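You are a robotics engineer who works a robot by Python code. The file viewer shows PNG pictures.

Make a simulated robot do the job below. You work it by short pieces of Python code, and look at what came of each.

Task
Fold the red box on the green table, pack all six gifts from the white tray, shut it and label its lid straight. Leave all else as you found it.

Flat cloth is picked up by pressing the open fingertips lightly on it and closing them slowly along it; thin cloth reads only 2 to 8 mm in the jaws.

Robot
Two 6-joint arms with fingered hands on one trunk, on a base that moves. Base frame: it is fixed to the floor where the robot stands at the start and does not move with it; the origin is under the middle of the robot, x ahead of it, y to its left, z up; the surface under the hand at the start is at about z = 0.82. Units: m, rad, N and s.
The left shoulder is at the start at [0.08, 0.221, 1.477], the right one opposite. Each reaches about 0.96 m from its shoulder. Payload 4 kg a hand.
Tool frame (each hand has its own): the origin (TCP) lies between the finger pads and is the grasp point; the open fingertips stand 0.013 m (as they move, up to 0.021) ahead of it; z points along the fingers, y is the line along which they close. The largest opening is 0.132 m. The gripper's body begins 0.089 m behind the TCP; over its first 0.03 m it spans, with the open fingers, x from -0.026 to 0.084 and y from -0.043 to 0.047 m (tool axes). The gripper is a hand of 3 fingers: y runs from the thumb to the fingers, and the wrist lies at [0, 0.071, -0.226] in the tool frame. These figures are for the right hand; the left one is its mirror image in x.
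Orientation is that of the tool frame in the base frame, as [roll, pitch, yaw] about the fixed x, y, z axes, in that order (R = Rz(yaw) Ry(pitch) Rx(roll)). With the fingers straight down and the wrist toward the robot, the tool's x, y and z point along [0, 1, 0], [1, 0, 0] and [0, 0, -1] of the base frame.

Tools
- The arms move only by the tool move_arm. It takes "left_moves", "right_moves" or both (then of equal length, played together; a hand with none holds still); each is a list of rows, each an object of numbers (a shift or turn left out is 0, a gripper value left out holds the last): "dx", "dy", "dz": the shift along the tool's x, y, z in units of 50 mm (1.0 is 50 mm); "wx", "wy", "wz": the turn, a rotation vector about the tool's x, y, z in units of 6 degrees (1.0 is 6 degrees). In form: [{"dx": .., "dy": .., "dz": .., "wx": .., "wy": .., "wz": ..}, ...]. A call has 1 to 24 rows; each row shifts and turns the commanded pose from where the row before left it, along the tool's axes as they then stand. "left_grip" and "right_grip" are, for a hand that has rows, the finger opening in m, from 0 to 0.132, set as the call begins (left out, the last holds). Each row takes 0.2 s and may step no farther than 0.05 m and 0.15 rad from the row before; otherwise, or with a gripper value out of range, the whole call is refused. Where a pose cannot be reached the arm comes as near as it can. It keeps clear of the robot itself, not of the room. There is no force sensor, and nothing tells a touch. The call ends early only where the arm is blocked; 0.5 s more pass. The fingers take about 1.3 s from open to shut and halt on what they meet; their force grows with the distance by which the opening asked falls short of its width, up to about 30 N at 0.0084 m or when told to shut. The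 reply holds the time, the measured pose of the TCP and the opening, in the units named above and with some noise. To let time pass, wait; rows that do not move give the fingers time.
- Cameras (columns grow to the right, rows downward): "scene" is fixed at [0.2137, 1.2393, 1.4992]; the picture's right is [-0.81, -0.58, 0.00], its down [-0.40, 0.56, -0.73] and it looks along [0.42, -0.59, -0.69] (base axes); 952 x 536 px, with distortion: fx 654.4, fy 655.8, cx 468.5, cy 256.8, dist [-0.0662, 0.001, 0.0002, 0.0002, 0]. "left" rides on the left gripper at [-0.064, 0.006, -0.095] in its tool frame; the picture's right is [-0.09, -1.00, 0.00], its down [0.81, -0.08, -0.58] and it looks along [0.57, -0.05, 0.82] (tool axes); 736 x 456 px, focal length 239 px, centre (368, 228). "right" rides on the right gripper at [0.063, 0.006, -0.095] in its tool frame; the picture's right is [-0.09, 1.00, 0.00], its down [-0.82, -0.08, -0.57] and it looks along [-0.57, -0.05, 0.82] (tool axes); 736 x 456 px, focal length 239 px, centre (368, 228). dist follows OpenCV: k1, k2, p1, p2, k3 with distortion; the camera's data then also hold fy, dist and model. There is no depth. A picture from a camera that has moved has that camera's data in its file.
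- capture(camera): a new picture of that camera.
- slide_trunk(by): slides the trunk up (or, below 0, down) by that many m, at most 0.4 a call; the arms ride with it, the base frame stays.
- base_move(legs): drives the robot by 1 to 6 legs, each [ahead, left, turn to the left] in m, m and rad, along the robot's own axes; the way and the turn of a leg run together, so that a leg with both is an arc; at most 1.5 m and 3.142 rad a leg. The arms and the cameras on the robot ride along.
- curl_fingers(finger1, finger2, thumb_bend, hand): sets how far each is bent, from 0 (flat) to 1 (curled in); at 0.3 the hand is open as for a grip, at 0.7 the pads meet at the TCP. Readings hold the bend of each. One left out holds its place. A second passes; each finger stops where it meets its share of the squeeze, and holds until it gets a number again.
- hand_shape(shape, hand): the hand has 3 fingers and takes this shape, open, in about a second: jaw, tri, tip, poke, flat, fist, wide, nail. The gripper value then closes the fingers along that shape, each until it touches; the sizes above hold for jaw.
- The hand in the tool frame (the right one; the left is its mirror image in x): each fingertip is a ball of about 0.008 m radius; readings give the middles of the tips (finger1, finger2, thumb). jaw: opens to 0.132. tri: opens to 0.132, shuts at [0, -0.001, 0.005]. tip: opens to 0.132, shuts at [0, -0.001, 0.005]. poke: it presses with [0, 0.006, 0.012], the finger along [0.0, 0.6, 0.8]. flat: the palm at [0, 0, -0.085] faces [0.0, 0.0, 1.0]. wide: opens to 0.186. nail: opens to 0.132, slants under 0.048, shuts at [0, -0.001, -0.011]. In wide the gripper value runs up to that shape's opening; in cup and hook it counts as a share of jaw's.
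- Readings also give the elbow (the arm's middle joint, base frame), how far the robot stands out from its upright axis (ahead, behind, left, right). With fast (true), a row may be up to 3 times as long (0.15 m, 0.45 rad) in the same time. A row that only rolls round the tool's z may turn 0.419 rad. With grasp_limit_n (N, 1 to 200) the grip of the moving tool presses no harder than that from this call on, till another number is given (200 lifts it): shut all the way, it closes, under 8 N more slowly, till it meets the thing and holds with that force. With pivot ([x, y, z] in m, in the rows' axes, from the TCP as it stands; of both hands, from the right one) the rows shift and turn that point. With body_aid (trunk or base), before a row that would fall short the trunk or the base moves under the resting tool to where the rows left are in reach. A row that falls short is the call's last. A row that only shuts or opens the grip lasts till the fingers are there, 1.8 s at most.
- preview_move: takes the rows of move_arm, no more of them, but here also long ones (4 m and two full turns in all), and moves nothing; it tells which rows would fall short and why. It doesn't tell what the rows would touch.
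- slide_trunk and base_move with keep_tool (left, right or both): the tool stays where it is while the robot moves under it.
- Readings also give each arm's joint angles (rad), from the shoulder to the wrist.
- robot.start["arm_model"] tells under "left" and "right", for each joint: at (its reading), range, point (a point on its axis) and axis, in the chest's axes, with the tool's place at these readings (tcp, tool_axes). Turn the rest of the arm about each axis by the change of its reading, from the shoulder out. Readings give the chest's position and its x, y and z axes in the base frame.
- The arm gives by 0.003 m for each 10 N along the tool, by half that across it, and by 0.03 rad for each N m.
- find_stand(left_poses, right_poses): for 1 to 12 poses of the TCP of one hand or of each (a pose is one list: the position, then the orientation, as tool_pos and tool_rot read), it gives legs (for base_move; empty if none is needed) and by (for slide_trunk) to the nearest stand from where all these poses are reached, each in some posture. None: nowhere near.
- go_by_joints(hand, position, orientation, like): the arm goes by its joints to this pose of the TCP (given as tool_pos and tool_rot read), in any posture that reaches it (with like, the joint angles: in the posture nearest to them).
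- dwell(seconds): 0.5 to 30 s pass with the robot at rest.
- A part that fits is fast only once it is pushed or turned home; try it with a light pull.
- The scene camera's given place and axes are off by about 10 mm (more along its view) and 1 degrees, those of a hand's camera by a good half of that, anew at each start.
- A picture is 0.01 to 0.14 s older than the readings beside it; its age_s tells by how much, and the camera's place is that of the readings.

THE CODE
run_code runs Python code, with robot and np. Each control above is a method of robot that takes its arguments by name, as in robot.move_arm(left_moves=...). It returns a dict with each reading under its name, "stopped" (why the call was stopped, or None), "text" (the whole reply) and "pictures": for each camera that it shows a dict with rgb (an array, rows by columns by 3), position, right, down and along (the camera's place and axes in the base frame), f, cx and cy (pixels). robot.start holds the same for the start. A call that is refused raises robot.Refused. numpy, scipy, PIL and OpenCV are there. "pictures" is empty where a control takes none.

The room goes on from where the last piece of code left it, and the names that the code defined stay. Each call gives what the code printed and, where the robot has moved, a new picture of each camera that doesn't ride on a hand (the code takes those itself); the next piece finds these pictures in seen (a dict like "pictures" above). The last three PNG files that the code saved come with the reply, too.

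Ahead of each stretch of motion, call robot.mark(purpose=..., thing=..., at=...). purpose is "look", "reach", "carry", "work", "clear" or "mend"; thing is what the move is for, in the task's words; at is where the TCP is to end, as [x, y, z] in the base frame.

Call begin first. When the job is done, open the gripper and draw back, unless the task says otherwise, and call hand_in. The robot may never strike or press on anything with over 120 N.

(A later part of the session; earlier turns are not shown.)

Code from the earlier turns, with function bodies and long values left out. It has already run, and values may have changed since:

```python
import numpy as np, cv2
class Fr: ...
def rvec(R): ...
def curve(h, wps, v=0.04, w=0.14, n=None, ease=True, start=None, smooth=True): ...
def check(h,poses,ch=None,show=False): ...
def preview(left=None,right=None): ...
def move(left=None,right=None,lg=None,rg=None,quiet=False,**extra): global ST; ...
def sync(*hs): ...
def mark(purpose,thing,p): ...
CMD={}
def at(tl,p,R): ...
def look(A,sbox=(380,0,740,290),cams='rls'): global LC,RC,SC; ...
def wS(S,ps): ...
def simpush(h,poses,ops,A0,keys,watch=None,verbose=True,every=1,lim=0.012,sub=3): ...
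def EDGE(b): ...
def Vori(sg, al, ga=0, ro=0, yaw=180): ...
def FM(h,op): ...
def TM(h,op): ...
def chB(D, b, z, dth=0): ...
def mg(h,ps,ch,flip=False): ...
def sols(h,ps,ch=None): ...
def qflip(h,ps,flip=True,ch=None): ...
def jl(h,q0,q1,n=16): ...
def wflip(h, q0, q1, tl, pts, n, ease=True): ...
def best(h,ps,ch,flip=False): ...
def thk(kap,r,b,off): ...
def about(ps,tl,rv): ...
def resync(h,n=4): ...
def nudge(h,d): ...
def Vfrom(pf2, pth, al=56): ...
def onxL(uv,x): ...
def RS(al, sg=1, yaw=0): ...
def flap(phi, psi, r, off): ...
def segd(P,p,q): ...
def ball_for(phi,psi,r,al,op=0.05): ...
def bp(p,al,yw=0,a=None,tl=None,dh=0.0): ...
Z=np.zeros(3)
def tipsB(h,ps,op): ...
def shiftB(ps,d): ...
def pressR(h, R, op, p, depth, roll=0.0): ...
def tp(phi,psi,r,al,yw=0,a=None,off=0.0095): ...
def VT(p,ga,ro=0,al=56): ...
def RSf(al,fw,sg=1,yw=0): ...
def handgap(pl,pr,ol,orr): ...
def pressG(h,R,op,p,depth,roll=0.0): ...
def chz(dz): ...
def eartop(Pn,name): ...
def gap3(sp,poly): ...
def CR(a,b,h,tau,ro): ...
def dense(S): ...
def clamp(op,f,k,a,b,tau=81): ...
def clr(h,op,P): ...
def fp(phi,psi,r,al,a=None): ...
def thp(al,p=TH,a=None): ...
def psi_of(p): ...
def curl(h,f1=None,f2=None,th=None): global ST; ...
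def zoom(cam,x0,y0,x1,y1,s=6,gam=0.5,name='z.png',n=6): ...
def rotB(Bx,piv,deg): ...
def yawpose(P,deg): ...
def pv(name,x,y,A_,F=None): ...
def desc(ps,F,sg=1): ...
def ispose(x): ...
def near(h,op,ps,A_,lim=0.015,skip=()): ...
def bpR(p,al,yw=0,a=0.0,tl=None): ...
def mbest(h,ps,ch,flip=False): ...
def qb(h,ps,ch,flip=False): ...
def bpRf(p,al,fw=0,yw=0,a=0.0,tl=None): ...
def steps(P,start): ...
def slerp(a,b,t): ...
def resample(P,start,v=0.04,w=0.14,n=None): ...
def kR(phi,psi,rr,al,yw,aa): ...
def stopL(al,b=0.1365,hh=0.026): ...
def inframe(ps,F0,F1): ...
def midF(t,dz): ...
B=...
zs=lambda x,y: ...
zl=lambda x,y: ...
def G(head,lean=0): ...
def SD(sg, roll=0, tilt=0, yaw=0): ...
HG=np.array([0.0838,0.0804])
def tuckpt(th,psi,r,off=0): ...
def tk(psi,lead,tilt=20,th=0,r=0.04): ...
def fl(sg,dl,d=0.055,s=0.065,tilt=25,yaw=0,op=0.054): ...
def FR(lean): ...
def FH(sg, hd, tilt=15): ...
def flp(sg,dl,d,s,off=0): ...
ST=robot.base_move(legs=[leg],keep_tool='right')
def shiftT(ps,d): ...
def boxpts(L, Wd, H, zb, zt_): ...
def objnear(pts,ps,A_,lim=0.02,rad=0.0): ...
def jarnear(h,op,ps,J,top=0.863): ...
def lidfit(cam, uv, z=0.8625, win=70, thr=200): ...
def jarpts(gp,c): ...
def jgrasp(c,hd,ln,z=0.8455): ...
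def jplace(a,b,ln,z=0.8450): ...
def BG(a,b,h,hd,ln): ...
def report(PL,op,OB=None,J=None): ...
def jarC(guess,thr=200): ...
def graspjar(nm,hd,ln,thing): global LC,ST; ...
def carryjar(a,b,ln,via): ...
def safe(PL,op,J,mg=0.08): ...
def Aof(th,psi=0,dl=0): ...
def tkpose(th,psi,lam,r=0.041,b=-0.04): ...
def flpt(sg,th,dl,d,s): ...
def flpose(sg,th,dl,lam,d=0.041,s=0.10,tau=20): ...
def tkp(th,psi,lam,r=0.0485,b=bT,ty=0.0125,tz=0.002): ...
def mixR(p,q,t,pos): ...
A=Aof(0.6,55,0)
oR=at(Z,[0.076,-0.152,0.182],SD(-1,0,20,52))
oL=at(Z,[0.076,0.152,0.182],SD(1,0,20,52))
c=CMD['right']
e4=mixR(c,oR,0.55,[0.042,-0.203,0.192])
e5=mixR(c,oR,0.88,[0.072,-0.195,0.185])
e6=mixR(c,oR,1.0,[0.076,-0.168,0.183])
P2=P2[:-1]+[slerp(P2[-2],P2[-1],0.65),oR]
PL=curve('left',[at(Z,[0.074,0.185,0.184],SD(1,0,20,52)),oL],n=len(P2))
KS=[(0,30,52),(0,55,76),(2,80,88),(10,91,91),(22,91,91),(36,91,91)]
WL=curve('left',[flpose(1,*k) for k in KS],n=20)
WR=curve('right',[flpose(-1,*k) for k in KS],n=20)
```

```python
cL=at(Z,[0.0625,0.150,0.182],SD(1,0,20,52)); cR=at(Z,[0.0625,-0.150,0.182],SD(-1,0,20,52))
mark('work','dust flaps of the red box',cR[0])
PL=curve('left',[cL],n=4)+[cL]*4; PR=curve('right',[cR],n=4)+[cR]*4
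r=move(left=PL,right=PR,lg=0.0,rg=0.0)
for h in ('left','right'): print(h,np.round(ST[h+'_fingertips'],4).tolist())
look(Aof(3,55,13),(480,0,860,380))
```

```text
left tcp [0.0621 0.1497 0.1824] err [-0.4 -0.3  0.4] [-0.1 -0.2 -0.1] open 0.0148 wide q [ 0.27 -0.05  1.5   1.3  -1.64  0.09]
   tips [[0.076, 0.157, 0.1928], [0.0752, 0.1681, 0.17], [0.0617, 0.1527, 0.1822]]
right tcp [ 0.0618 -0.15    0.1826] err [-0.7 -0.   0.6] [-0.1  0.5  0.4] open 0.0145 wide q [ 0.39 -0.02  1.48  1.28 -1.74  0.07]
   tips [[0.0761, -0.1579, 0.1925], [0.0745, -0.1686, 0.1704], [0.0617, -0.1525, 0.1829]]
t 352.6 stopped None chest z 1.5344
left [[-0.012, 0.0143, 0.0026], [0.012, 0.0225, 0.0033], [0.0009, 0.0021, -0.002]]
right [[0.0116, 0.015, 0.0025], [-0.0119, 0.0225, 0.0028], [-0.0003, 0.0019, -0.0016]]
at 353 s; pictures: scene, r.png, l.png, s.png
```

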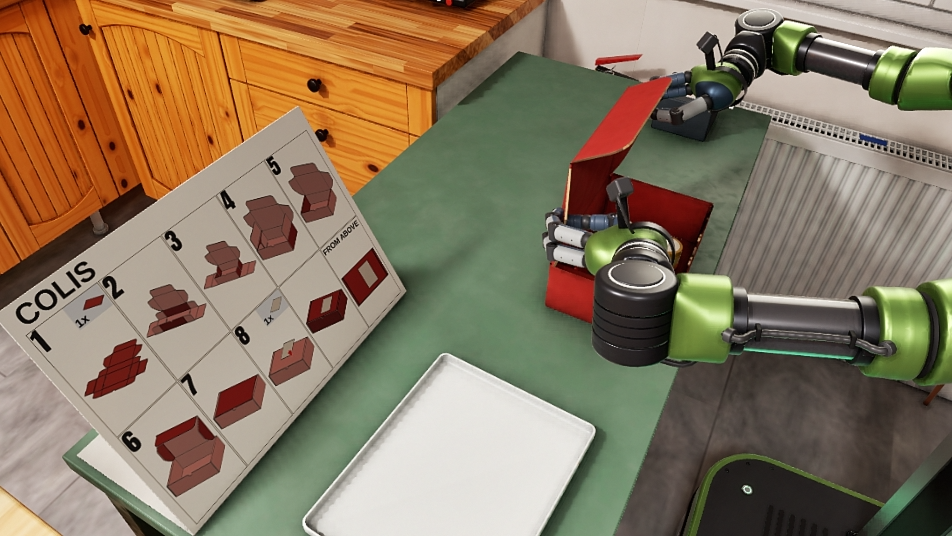

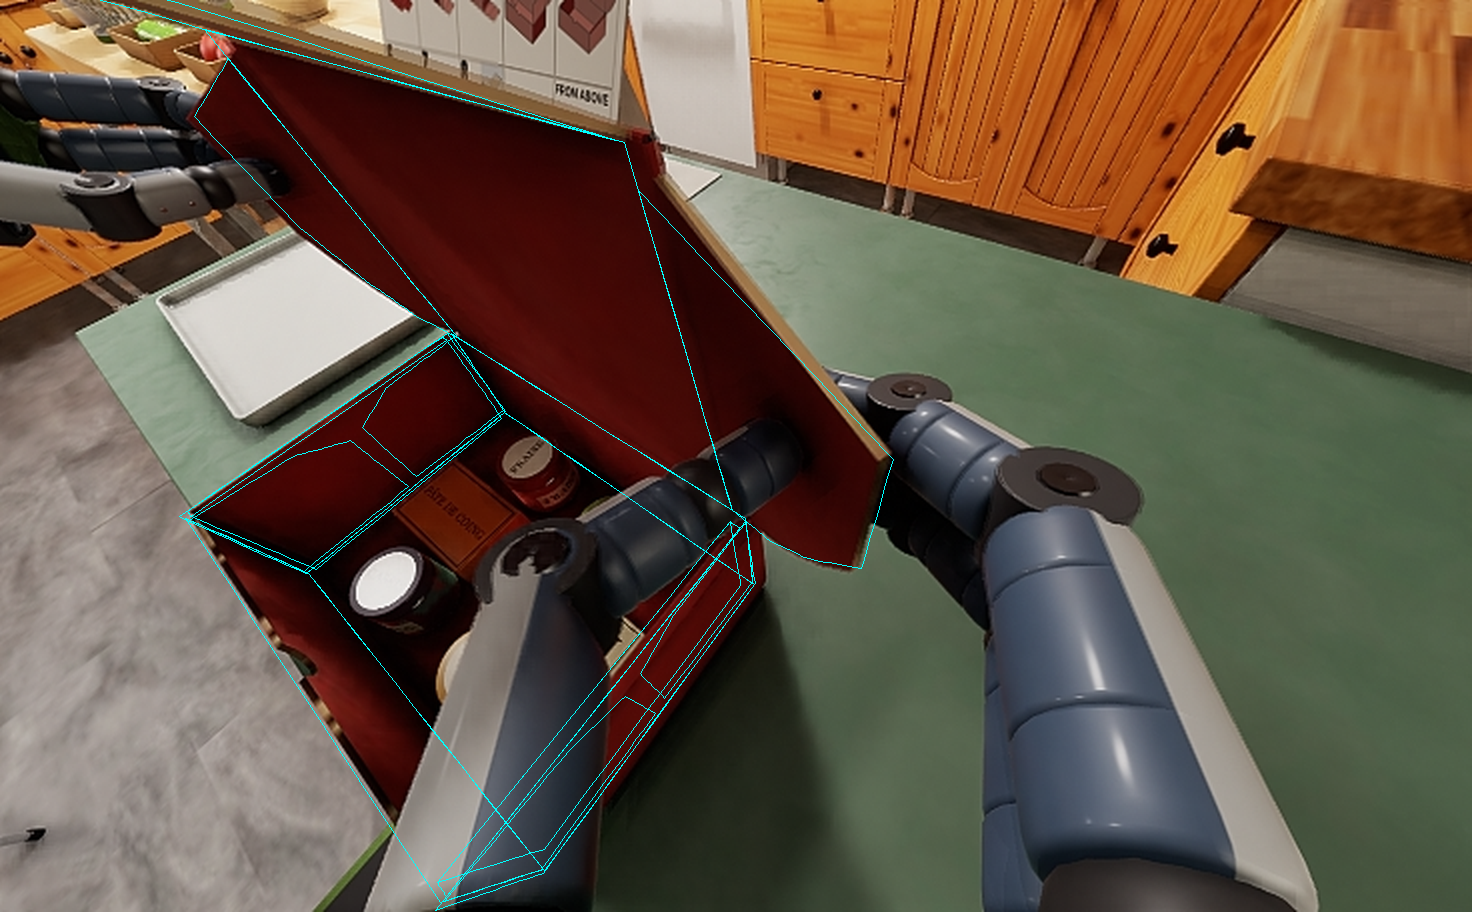

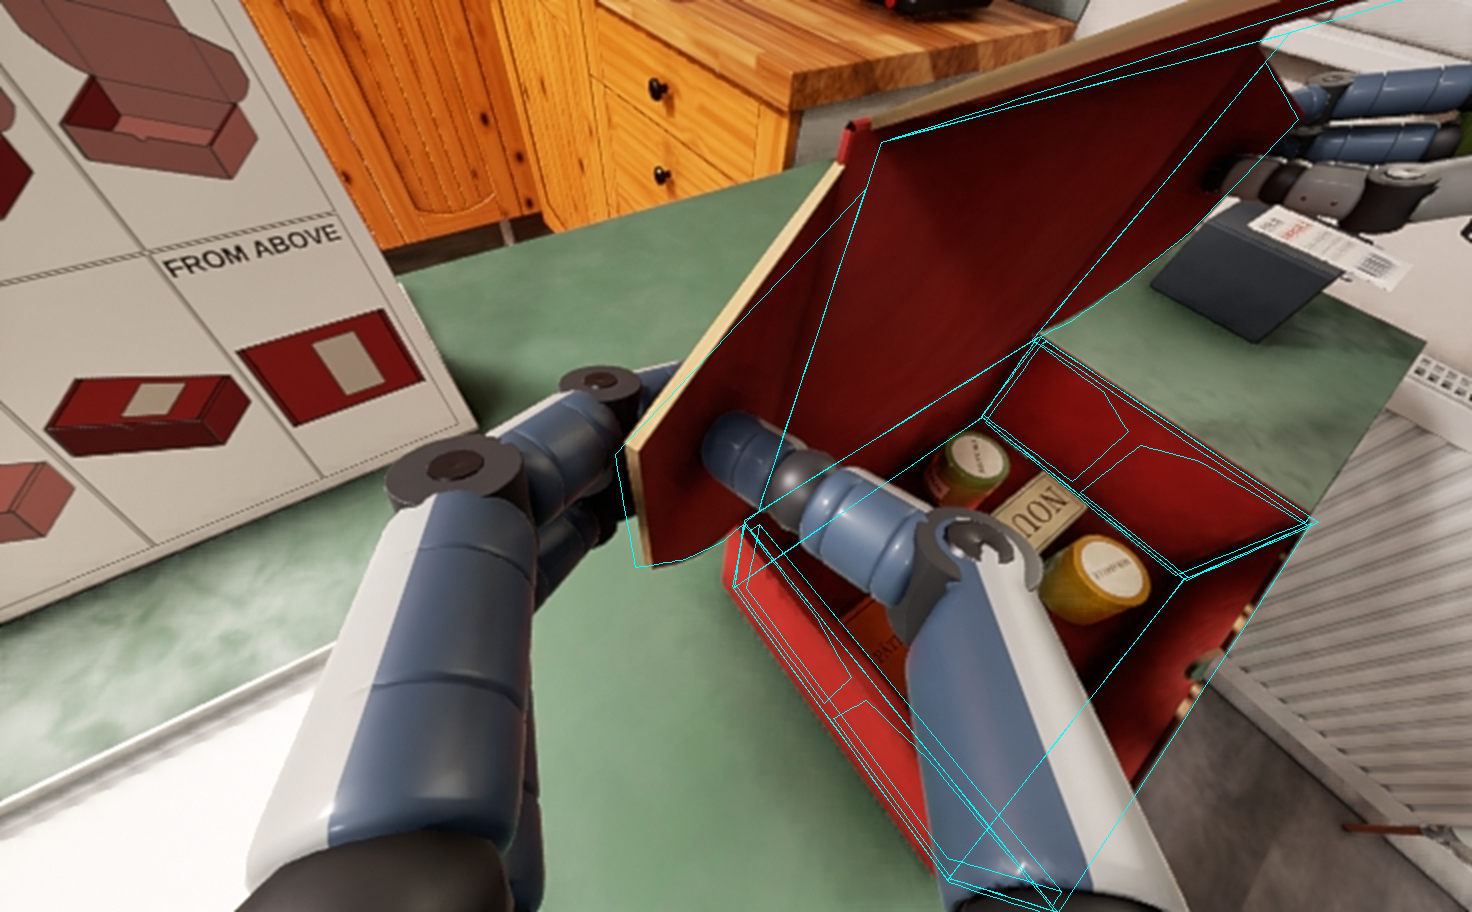

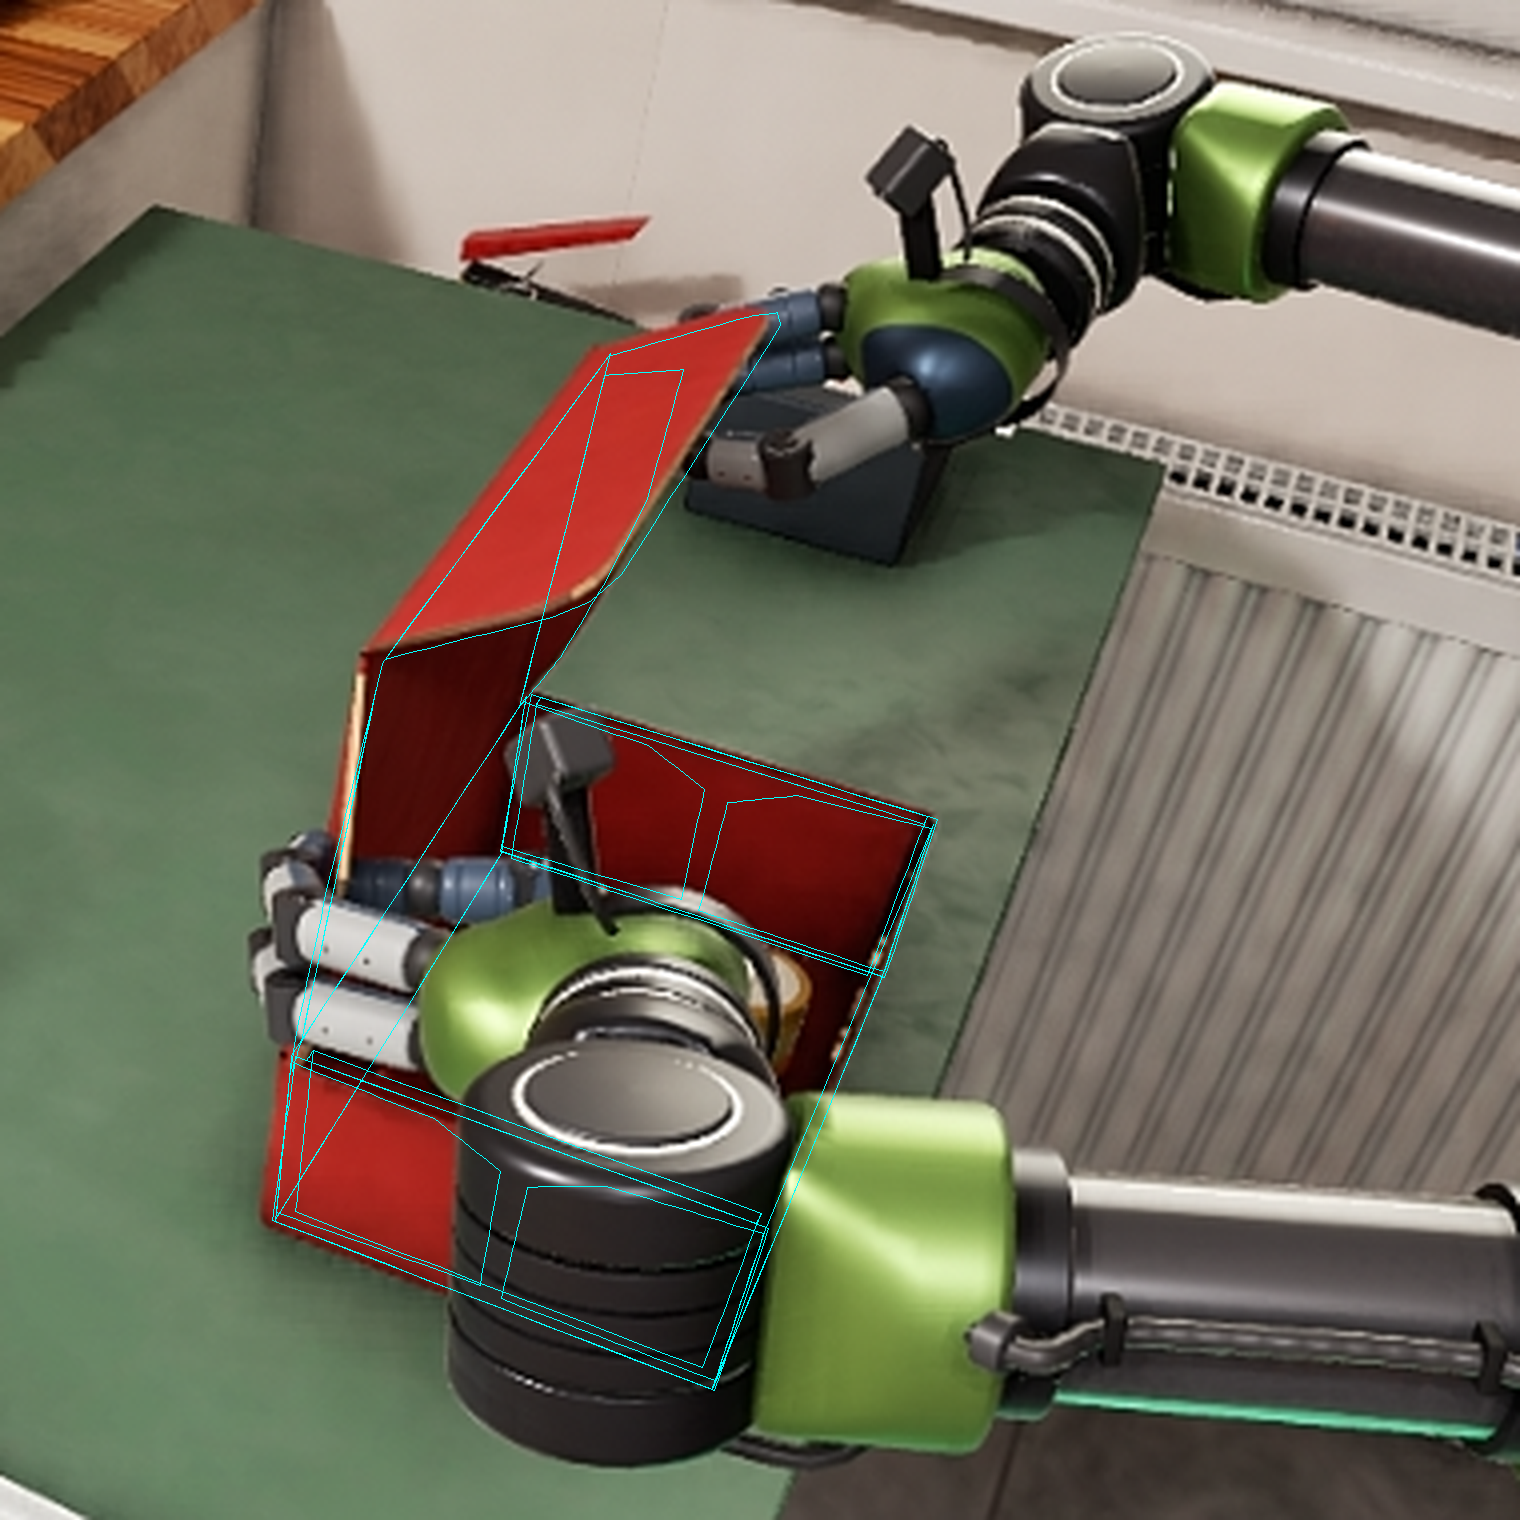

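```python
def flp(sg,th,dl,lam,d=0.045,s=0.102,ty=0.0095,tau=20):
    p0=flpose(sg,th,dl,lam,d,s,tau)
    pt=np.array(flpt(sg,th,dl,d,s))
    if np.linalg.norm(pt)>0.6: ptw=pt
    else: ptw=B.w(pt)
    return (ptw-p0[1]@np.array([0,ty,0.0]),p0[1])
print(np.round(B.l(flp(1,1,17,52)[0]),4),np.round(B.l(cL[0]),4), np.degrees(np.linalg.norm(rvec(flp(1,1,17,52)[1].T@cL[1]))))
KS=[(1,35,63,0.045),(1,55,75,0.046),(2,78,86,0.047),(5,92,91,0.047)]
def both(KS,n,**kw):
    return curve('left',[flp(1,*k,**kw) for k in KS],n=n),curve('right',[flp(-1,*k,**kw) for k in KS],n=n)
WL,WR=both(KS,11)
for p in WL: print(np.round(B.l(p[0]),4))
print(steps(WL,CMD['left']))
preview(left=WL,right=WR)
print(near('left',0.004,WL[-1],Aof(5,55,92),0.025),handgap(WL[-1],WR[-1],0.004,0.004))
```

```text
[0.063  0.149  0.1821] [0.0625 0.15   0.182 ] 1.0000000000000007
[0.0605 0.1487 0.182 ]
[0.0566 0.1459 0.1819]
[0.0529 0.1428 0.1819]
[0.0493 0.1395 0.1818]
[0.046  0.136  0.1818]
[0.0427 0.132  0.1817]
[0.0397 0.1269 0.1816]
[0.0368 0.1208 0.1813]
[0.0338 0.1141 0.1807]
[0.0302 0.1065 0.1791]
[0.0283 0.1024 0.1779]
(array([0.002, 0.005, 0.005, 0.005, 0.005, 0.005, 0.006, 0.007, 0.007, 0.009, 0.005]), array([0.03, 0.07, 0.07, 0.07, 0.07, 0.07, 0.07, 0.07, 0.07, 0.07, 0.03]))
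every row is in reach
left fingertips at the last pose, as now bent (base frame): [[0.437, 0.623, 1.009], [0.429, 0.628, 0.986], [0.431, 0.61, 0.999]]
right fingertips at the last pose, as now bent (base frame): [[0.467, 0.392, 1.01], [0.46, 0.383, 0.987], [0.457, 0.403, 1.0]]
['dl:f1@3 -8'] 0.09825424476105837
at 353 s; pictures: scene
```

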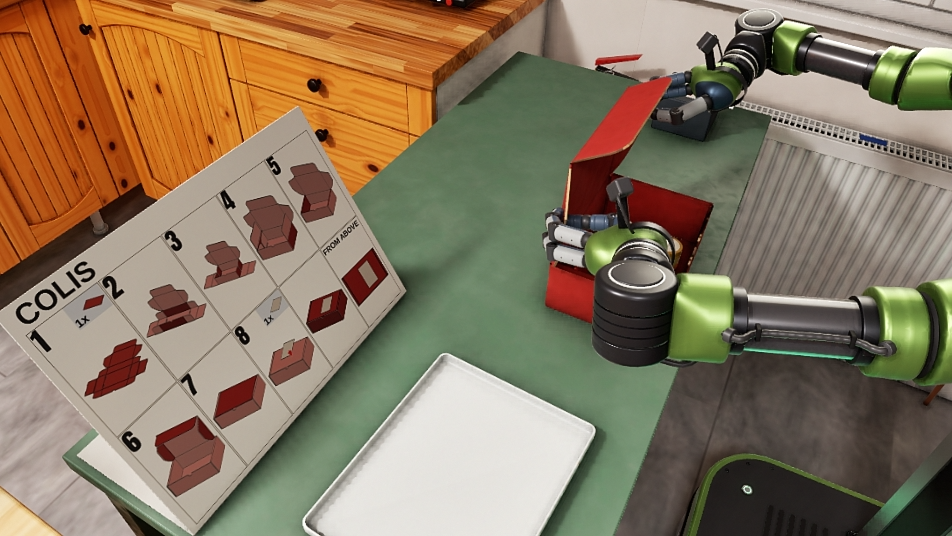

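```python
mark('work','dust flaps of the red box',WR[-1][0])
r=move(left=WL,right=WR)
for h in ('left','right'): print(h,np.round(ST[h+'_fingertips'],4).tolist())
look(Aof(5,55,92),(480,0,860,380))
```

```text
left tcp [0.0271 0.106  0.1781] err [-1.1  3.7  0.2] [-0.3 -0.1  0.7] open 0.0072 wide q [-0.33 -0.37  1.72  1.63 -0.36  0.04]
   tips [[0.0348, 0.1216, 0.1886], [0.0267, 0.1231, 0.1662], [0.0273, 0.1081, 0.1777]]
right tcp [ 0.0265 -0.1052  0.1775] err [-1.8 -2.8 -0.4] [ 0.1  0.3 -0.4] open 0.0072 wide q [-0.14 -0.41  1.74  1.57 -0.52  0.05]
   tips [[0.0326, -0.122, 0.188], [0.0257, -0.1233, 0.1644], [0.0272, -0.1081, 0.1779]]
t 355.9 stopped None chest z 1.5347
left [[-0.0123, 0.0153, 0.0051], [0.0114, 0.0171, 0.0031], [0.0003, 0.0021, 0.0003]]
right [[0.0119, 0.0166, 0.0035], [-0.0127, 0.0182, 0.0031], [0.0006, 0.0029, 0.0006]]
at 356 s; pictures: scene, r.png, l.png, s.png
```

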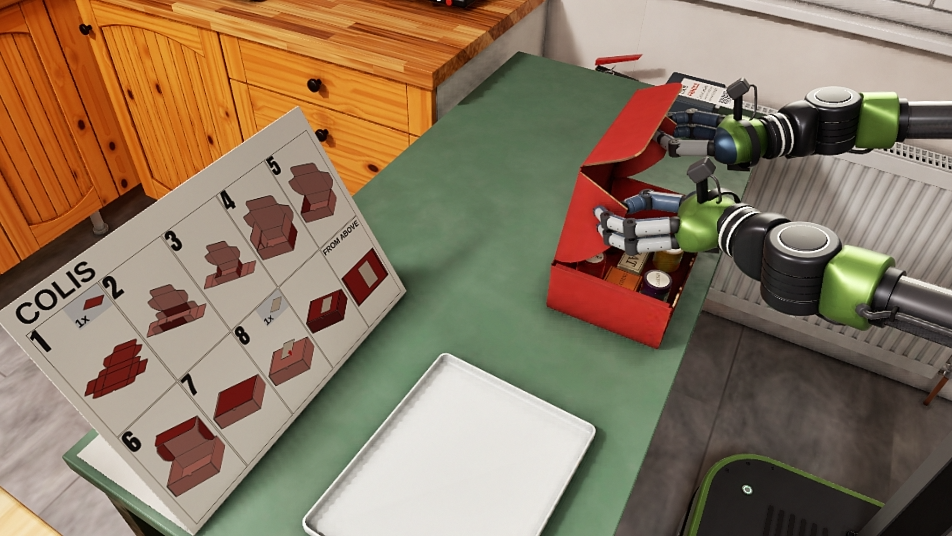

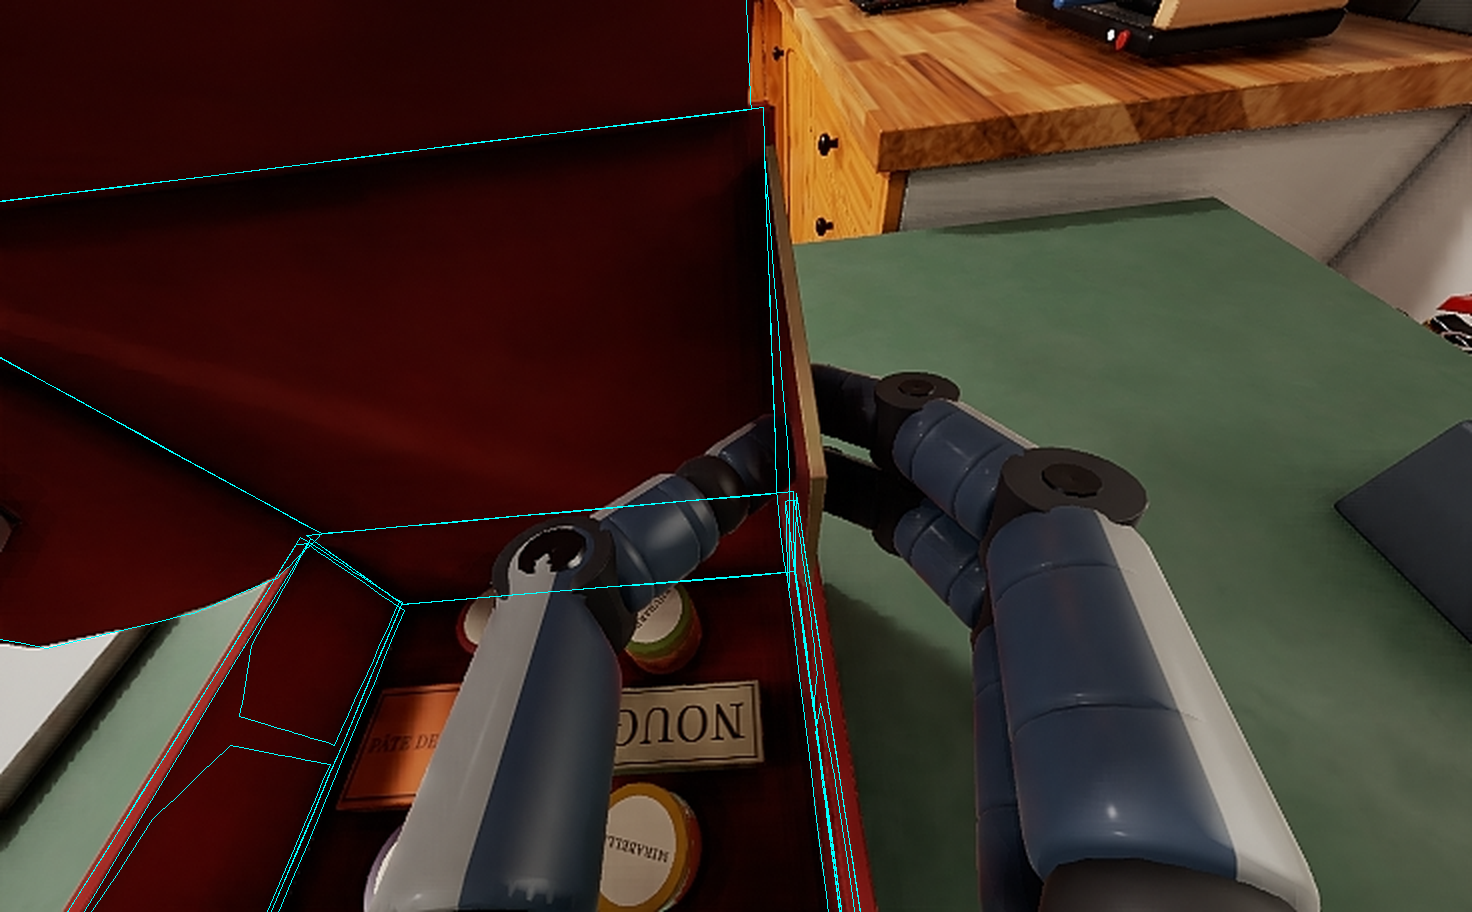

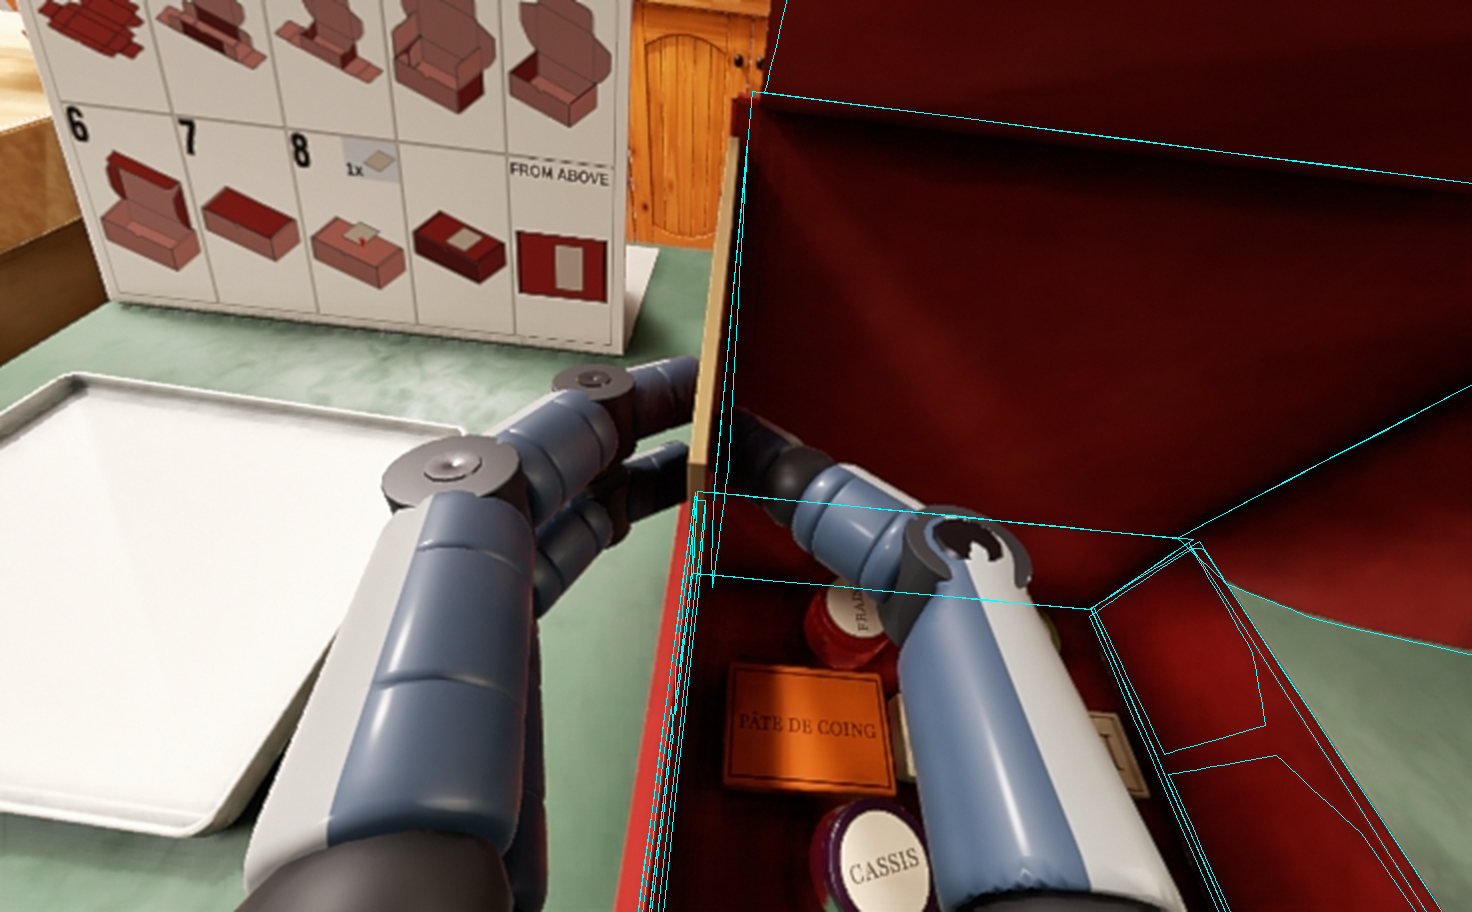

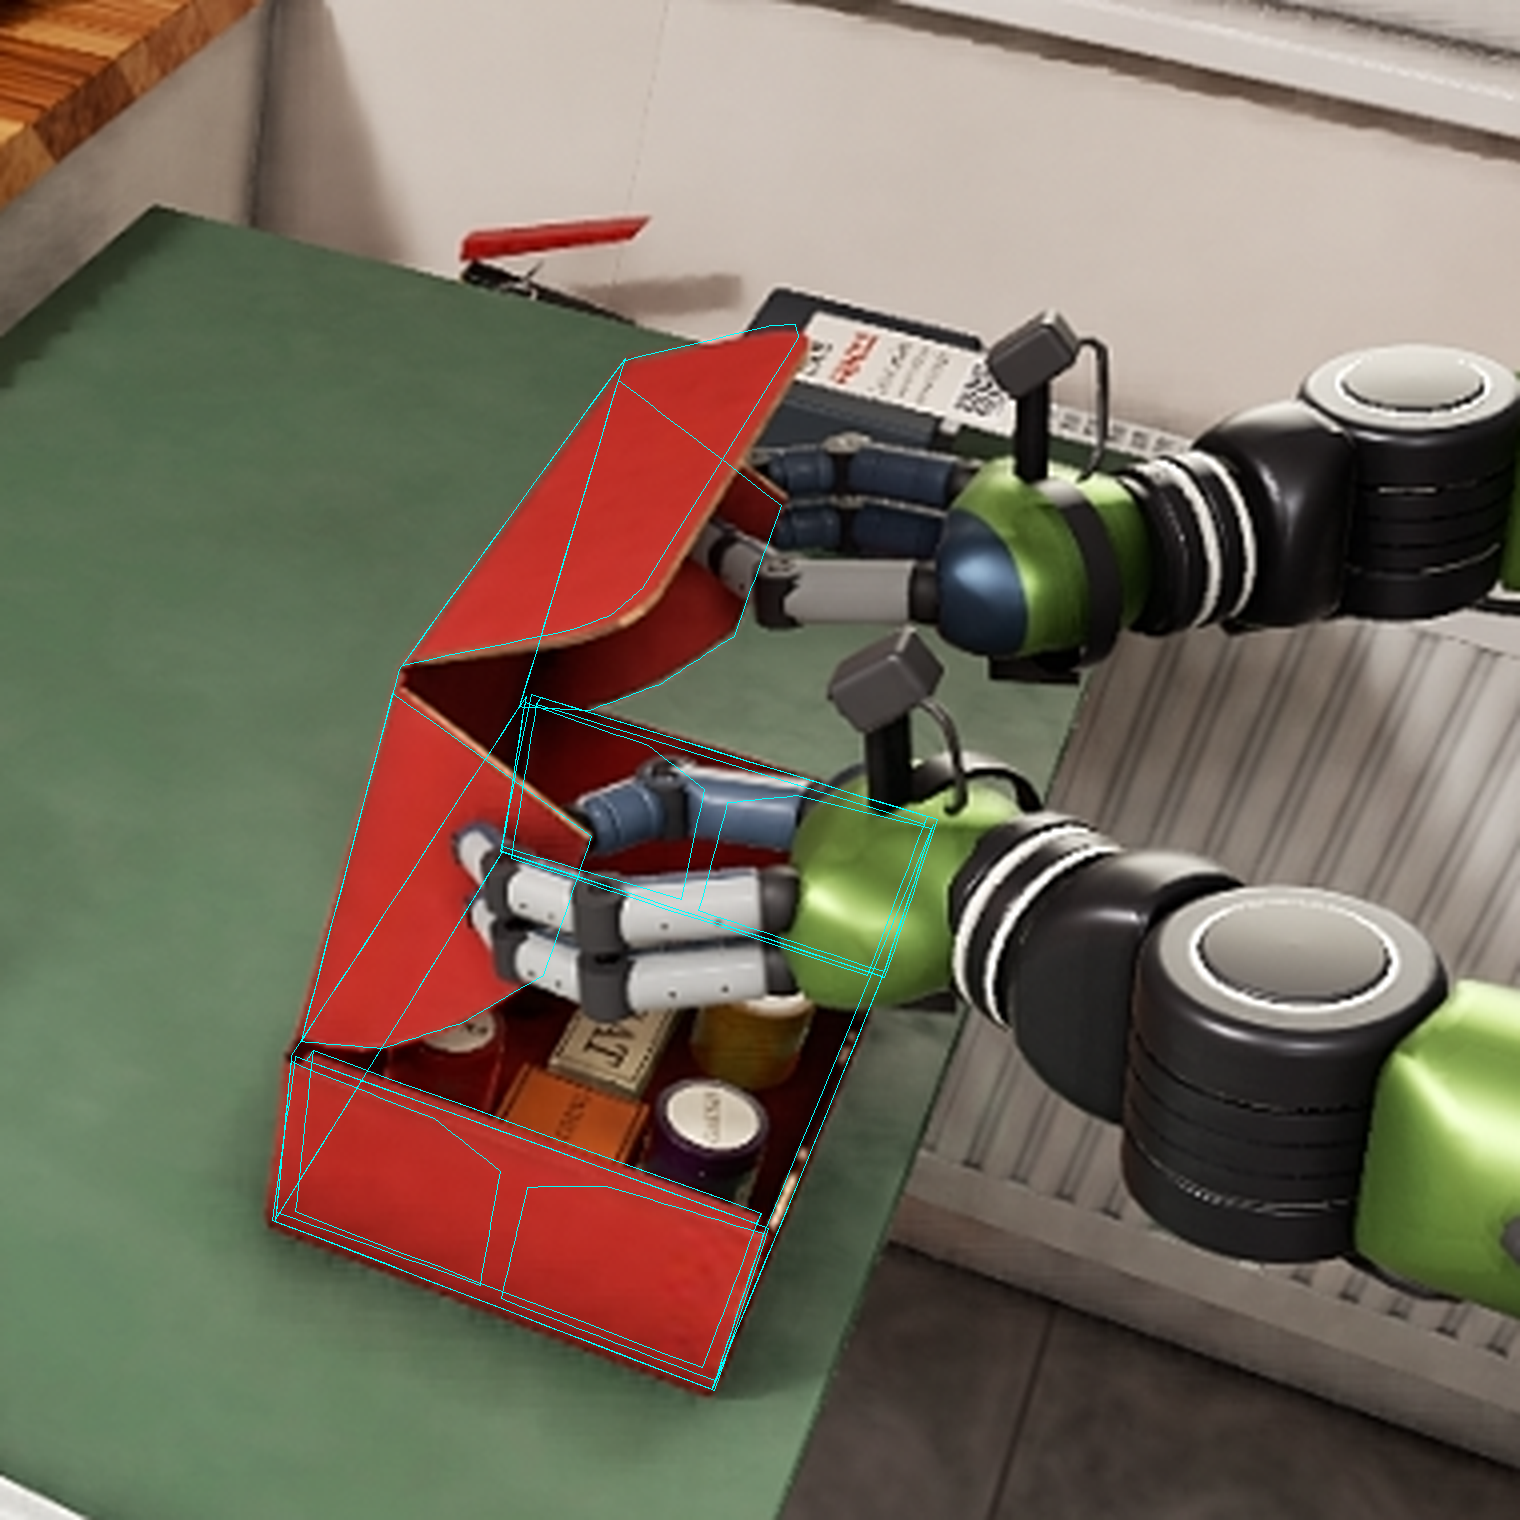

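```python
KS=[(7,96.5,91,0.047),(14,97,91,0.047),(22,97,91,0.047),(30,96,91,0.047),(38,95,91,0.047)]
WL,WR=both(KS,12)
for i,(p,q) in enumerate(zip(WL,WR)):
    l=B.l(p[0]); th=np.degrees(np.arctan2(HG[0]-l[0],l[2]-HG[1])-np.arctan2(0.047,0.102))
    print(np.round(l,4),round(th,1),near('left',0.004,p,Aof(th,57,92),0.025,skip=('dl',)),near('right',0.004,q,Aof(th,57,92),0.025,skip=('dr',)))
print(steps(WL,CMD['left']))
preview(left=WL,right=WR)
check('left',WL,show=True);check('right',WR)
print(handgap(WL[-1],WR[-1],0.04,0.04))
print('wrist',B.l(WL[-1][0]+WL[-1][1]@np.array([0,0.071,-0.226])))
zoom('left',320,200,400,320,s=8,name='zl.png');zoom('right',370,200,450,320,s=8,name='zr.png')
```

```text
[0.0259 0.0991 0.1765] 6.3 [] []
[0.0213 0.0982 0.1733] 9.2 [] []
[0.0164 0.0983 0.1699] 12.3 [] []
[0.0118 0.0982 0.1663] 15.3 [] []
[0.0074 0.0982 0.1624] 18.3 [] []
[0.0032 0.0982 0.1583] 21.3 [] []
[-0.0008  0.0985  0.1539] 24.3 [] []
[-0.0046  0.0988  0.1494] 27.3 [] []
[-0.0081  0.0991  0.1446] 30.3 ['front:palm 23', 'tl:f2@98 24'] ['front:palm 23', 'tr:f2@98 24']
[-0.0113  0.0994  0.1397] 33.3 ['front:palm 18', 'efl:f2@98 21', 'sl:f2@98 17', 'tl:f2@94 16', 'il:f2@94 21'] ['front:palm 18', 'efr:f2@98 21', 'sr:f2@98 17', 'tr:f2@94 16', 'ir:f2@94 21']
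[-0.0144  0.0998  0.1347] 36.3 ['front:f2@98 12', 'efl:f2@98 13', 'sl:f2@98 9', 'tl:f2@94 9', 'il:f2@94 14'] ['front:f2@98 12', 'efr:f2@98 13', 'sr:f2@98 9', 'tr:f2@94 9', 'ir:f2@94 14']
[-0.0158  0.0999  0.1321] 37.8 ['front:f2@98 8', 'efl:f2@94 10', 'sl:f2@94 5', 'tl:f2@90 6', 'il:f2@94 12'] ['front:f2@98 8', 'efr:f2@94 10', 'sr:f2@94 5', 'tr:f2@90 6', 'ir:f2@94 12']
(array([0.004, 0.006, 0.006, 0.006, 0.006, 0.006, 0.006, 0.006, 0.006, 0.006, 0.006, 0.003]), array([0.03, 0.05, 0.05, 0.05, 0.05, 0.05, 0.05, 0.05, 0.05, 0.05, 0.05, 0.03]))
every row is in reach
left fingertips at the last pose, as now bent (base frame): [[0.388, 0.615, 0.966], [0.393, 0.617, 0.942], [0.389, 0.601, 0.953]]
right fingertips at the last pose, as now bent (base frame): [[0.416, 0.386, 0.967], [0.423, 0.385, 0.944], [0.415, 0.398, 0.954]]
[0.026 0.099 0.176] [-0.33 -0.37  1.7   1.7  -0.37 -0.05]
[0.021 0.098 0.173] [-0.35 -0.37  1.65  1.94 -0.38 -0.32]
[0.016 0.098 0.17 ] [-0.36 -0.37  1.6   2.15 -0.41 -0.57]
[0.012 0.098 0.166] [-0.37 -0.36  1.55  2.33 -0.46 -0.77]
[0.007 0.098 0.162] [-0.37 -0.35  1.49  2.46 -0.52 -0.94]
[0.003 0.098 0.158] [-0.38 -0.34  1.42  2.56 -0.59 -1.07]
[-0.001  0.099  0.154] [-0.39 -0.32  1.35  2.63 -0.67 -1.18]
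[-0.005  0.099  0.149] [-0.39 -0.29  1.27  2.69 -0.75 -1.27]
[-0.008  0.099  0.145] [-0.39 -0.26  1.19  2.73 -0.84 -1.35]
[-0.011  0.099  0.14 ] [-0.39 -0.23  1.09  2.76 -0.94 -1.42]
[-0.014  0.1    0.135] [-0.39 -0.18  0.98  2.78 -1.04 -1.48]
[-0.016  0.1    0.132] [-0.39 -0.16  0.92  2.78 -1.09 -1.51]
left 12 rows; margins [0.78 0.78 0.71 0.54 0.4  0.3  0.23 0.17 0.13 0.11 0.09 0.08] max dq 0.27 end q [-0.39 -0.16  0.92  2.78 -1.09 -1.51]
right 12 rows; margins [0.75 0.75 0.75 0.73 0.61 0.51 0.43 0.37 0.33 0.29 0.26 0.25] max dq 0.20 end q [-0.2  -0.19  0.95  2.61 -1.14 -1.4 ]
0.07192272648080175
wrist [-0.2317  0.1672  0.0615]
at 356 s; pictures: scene, zl.png, zr.png
```

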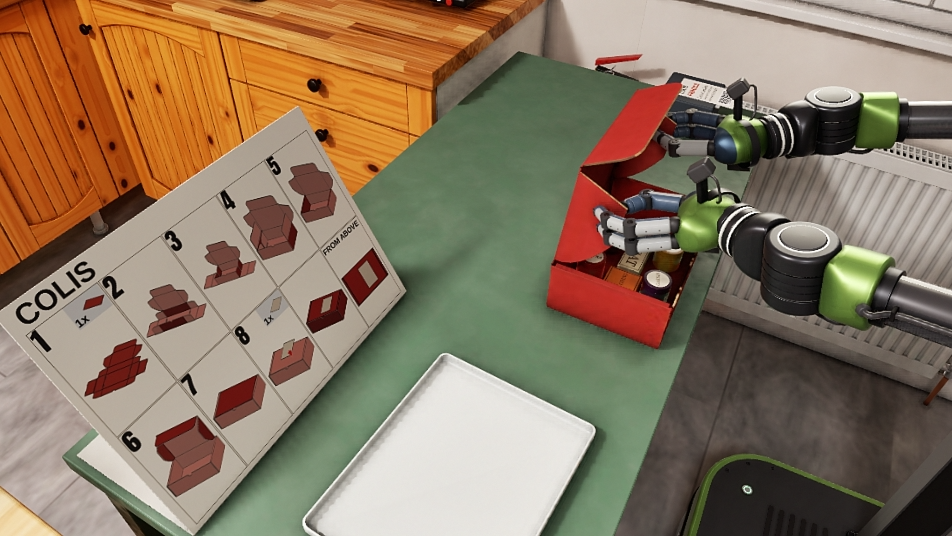

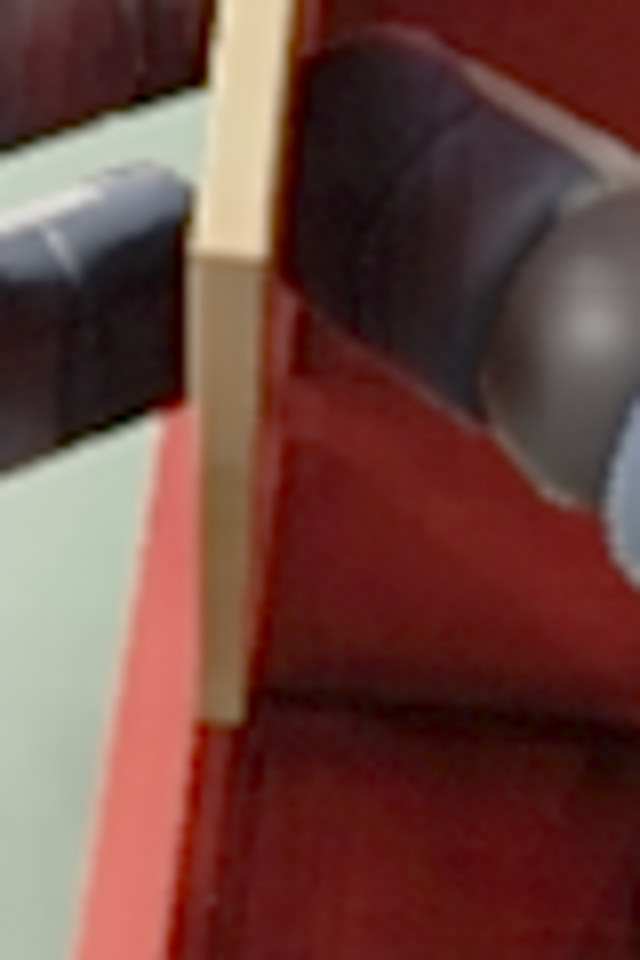

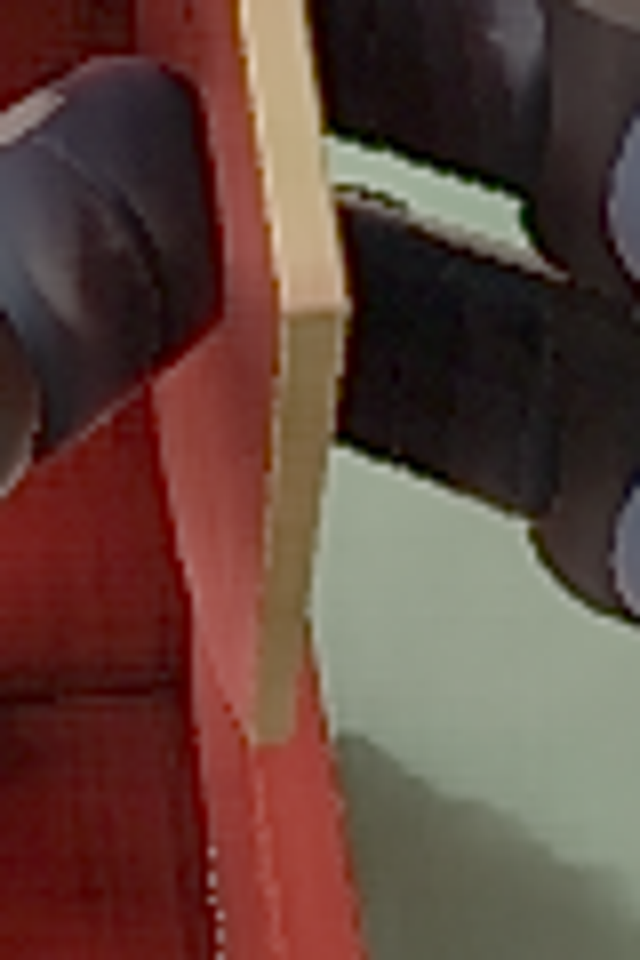

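```python
KS=[(7,96.5,91,0.047,20),(14,97,91,0.047,21),(22,97,91,0.047,23),(31,96,91,0.047,27),(40,94.5,91,0.047,32)]
WL=curve('left',[flp(1,k[0],k[1],k[2],k[3],tau=k[4]) for k in KS],n=12); WR=curve('right',[flp(-1,k[0],k[1],k[2],k[3],tau=k[4]) for k in KS],n=12)
for i,(p,q) in enumerate(zip(WL,WR)):
    l=B.l(p[0]); th=np.degrees(np.arctan2(HG[0]-l[0],l[2]-HG[1])-np.arctan2(0.047,0.102))
    print(np.round(l,4),round(th,1),near('left',0.004,p,Aof(th,57,92),0.025,skip=('dl',)))
preview(left=WL,right=WR)
check('left',WL);check('right',WR)
print('wrist',B.l(WL[-1][0]+WL[-1][1]@np.array([0,0.071,-0.226])))
print(near('left',0.04,WL[-1],Aof(40,57,90),0.03))
```

```text
[0.0267 0.1    0.177 ] 5.9 []
[0.0233 0.0983 0.1747] 7.9 []
[0.0194 0.0982 0.172 ] 10.3 []
[0.0153 0.0983 0.1691] 12.9 []
[0.0114 0.0982 0.166 ] 15.5 []
[0.0074 0.0982 0.1625] 18.2 []
[0.0033 0.0982 0.1584] 21.1 []
[-0.0011  0.0985  0.1536] 24.5 []
[-0.0059  0.0988  0.1477] 28.4 []
[-0.0106  0.0993  0.1409] 32.6 []
[-0.0152  0.1     0.1329] 37.3 ['front:f2@94 23', 'efl:f2@90 24', 'sl:f2@90 20', 'tl:f2@86 19', 'il:f2@86 24']
[-0.0175  0.1003  0.1285] 39.9 ['front:f2@90 18', 'efl:f2@86 20', 'sl:f2@86 15', 'tl:f2@86 15', 'il:f2@86 20']
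every row is in reach
left fingertips at the last pose, as now bent (base frame): [[0.388, 0.616, 0.961], [0.389, 0.617, 0.937], [0.387, 0.601, 0.949]]
right fingertips at the last pose, as now bent (base frame): [[0.416, 0.385, 0.963], [0.419, 0.384, 0.939], [0.413, 0.397, 0.95]]
left 12 rows; margins [0.78 0.78 0.78 0.71 0.58 0.47 0.37 0.29 0.23 0.18 0.13 0.12] max dq 0.19 end q [-0.41 -0.27  1.17  2.75 -0.84 -1.34]
right 12 rows; margins [0.75 0.75 0.75 0.75 0.75 0.67 0.59 0.51 0.45 0.39 0.34 0.32] max dq 0.14 end q [-0.21 -0.31  1.19  2.54 -0.91 -1.19]
wrist [-0.2423  0.168   0.0963]
['front:f2@94 21', 'efl:f2@90 22', 'tuck:cam 26', 'dl:f2@0 3', 'sl:f2@90 18', 'tl:f2@86 19', 'il:f2@90 24']
at 356 s; pictures: scene
```

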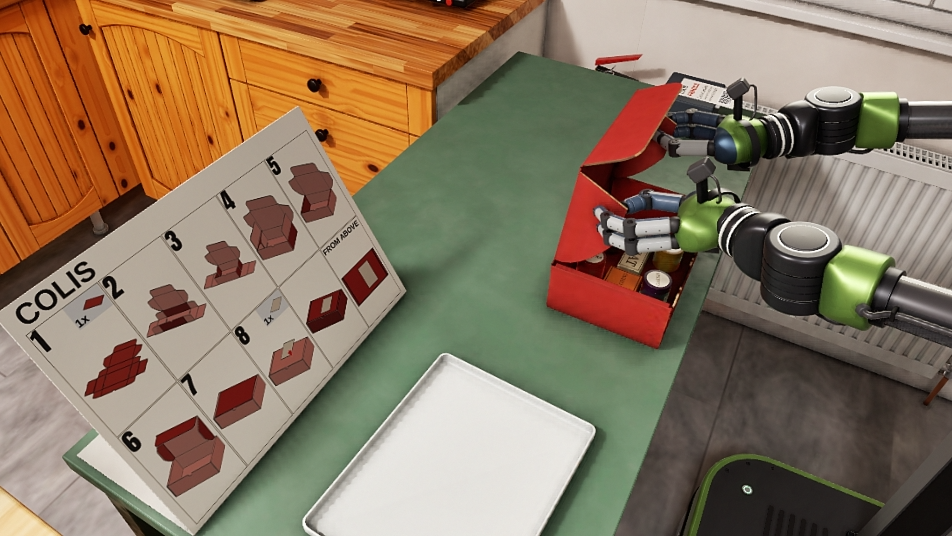

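```python
mark('work','lid and dust flaps of the red box',WR[-1][0])
r=move(left=WL[:7],right=WR[:7])
look(Aof(21,57,93),(480,0,860,380))
```

```text
left tcp [0.0004 0.1009 0.1599] err [-2.9  2.7  1.5] [-0.5 -0.4  0.3] open 0.0069 wide q [-0.39 -0.36  1.47  2.54 -0.54 -1.01]
   tips [[0.0045, 0.1171, 0.1719], [0.0029, 0.1179, 0.1482], [0.0012, 0.1029, 0.1599]]
right tcp [ 0.001  -0.1007  0.1597] err [-2.4 -2.5  1.3] [ 0.2  0.1 -0.2] open 0.0064 wide q [-0.2  -0.4   1.5   2.28 -0.64 -0.8 ]
   tips [[0.0053, -0.1171, 0.1709], [0.0025, -0.1176, 0.1468], [0.0011, -0.1047, 0.1596]]
t 357.9 stopped None chest z 1.5352
at 358 s; pictures: scene, r.png, l.png, s.png
```

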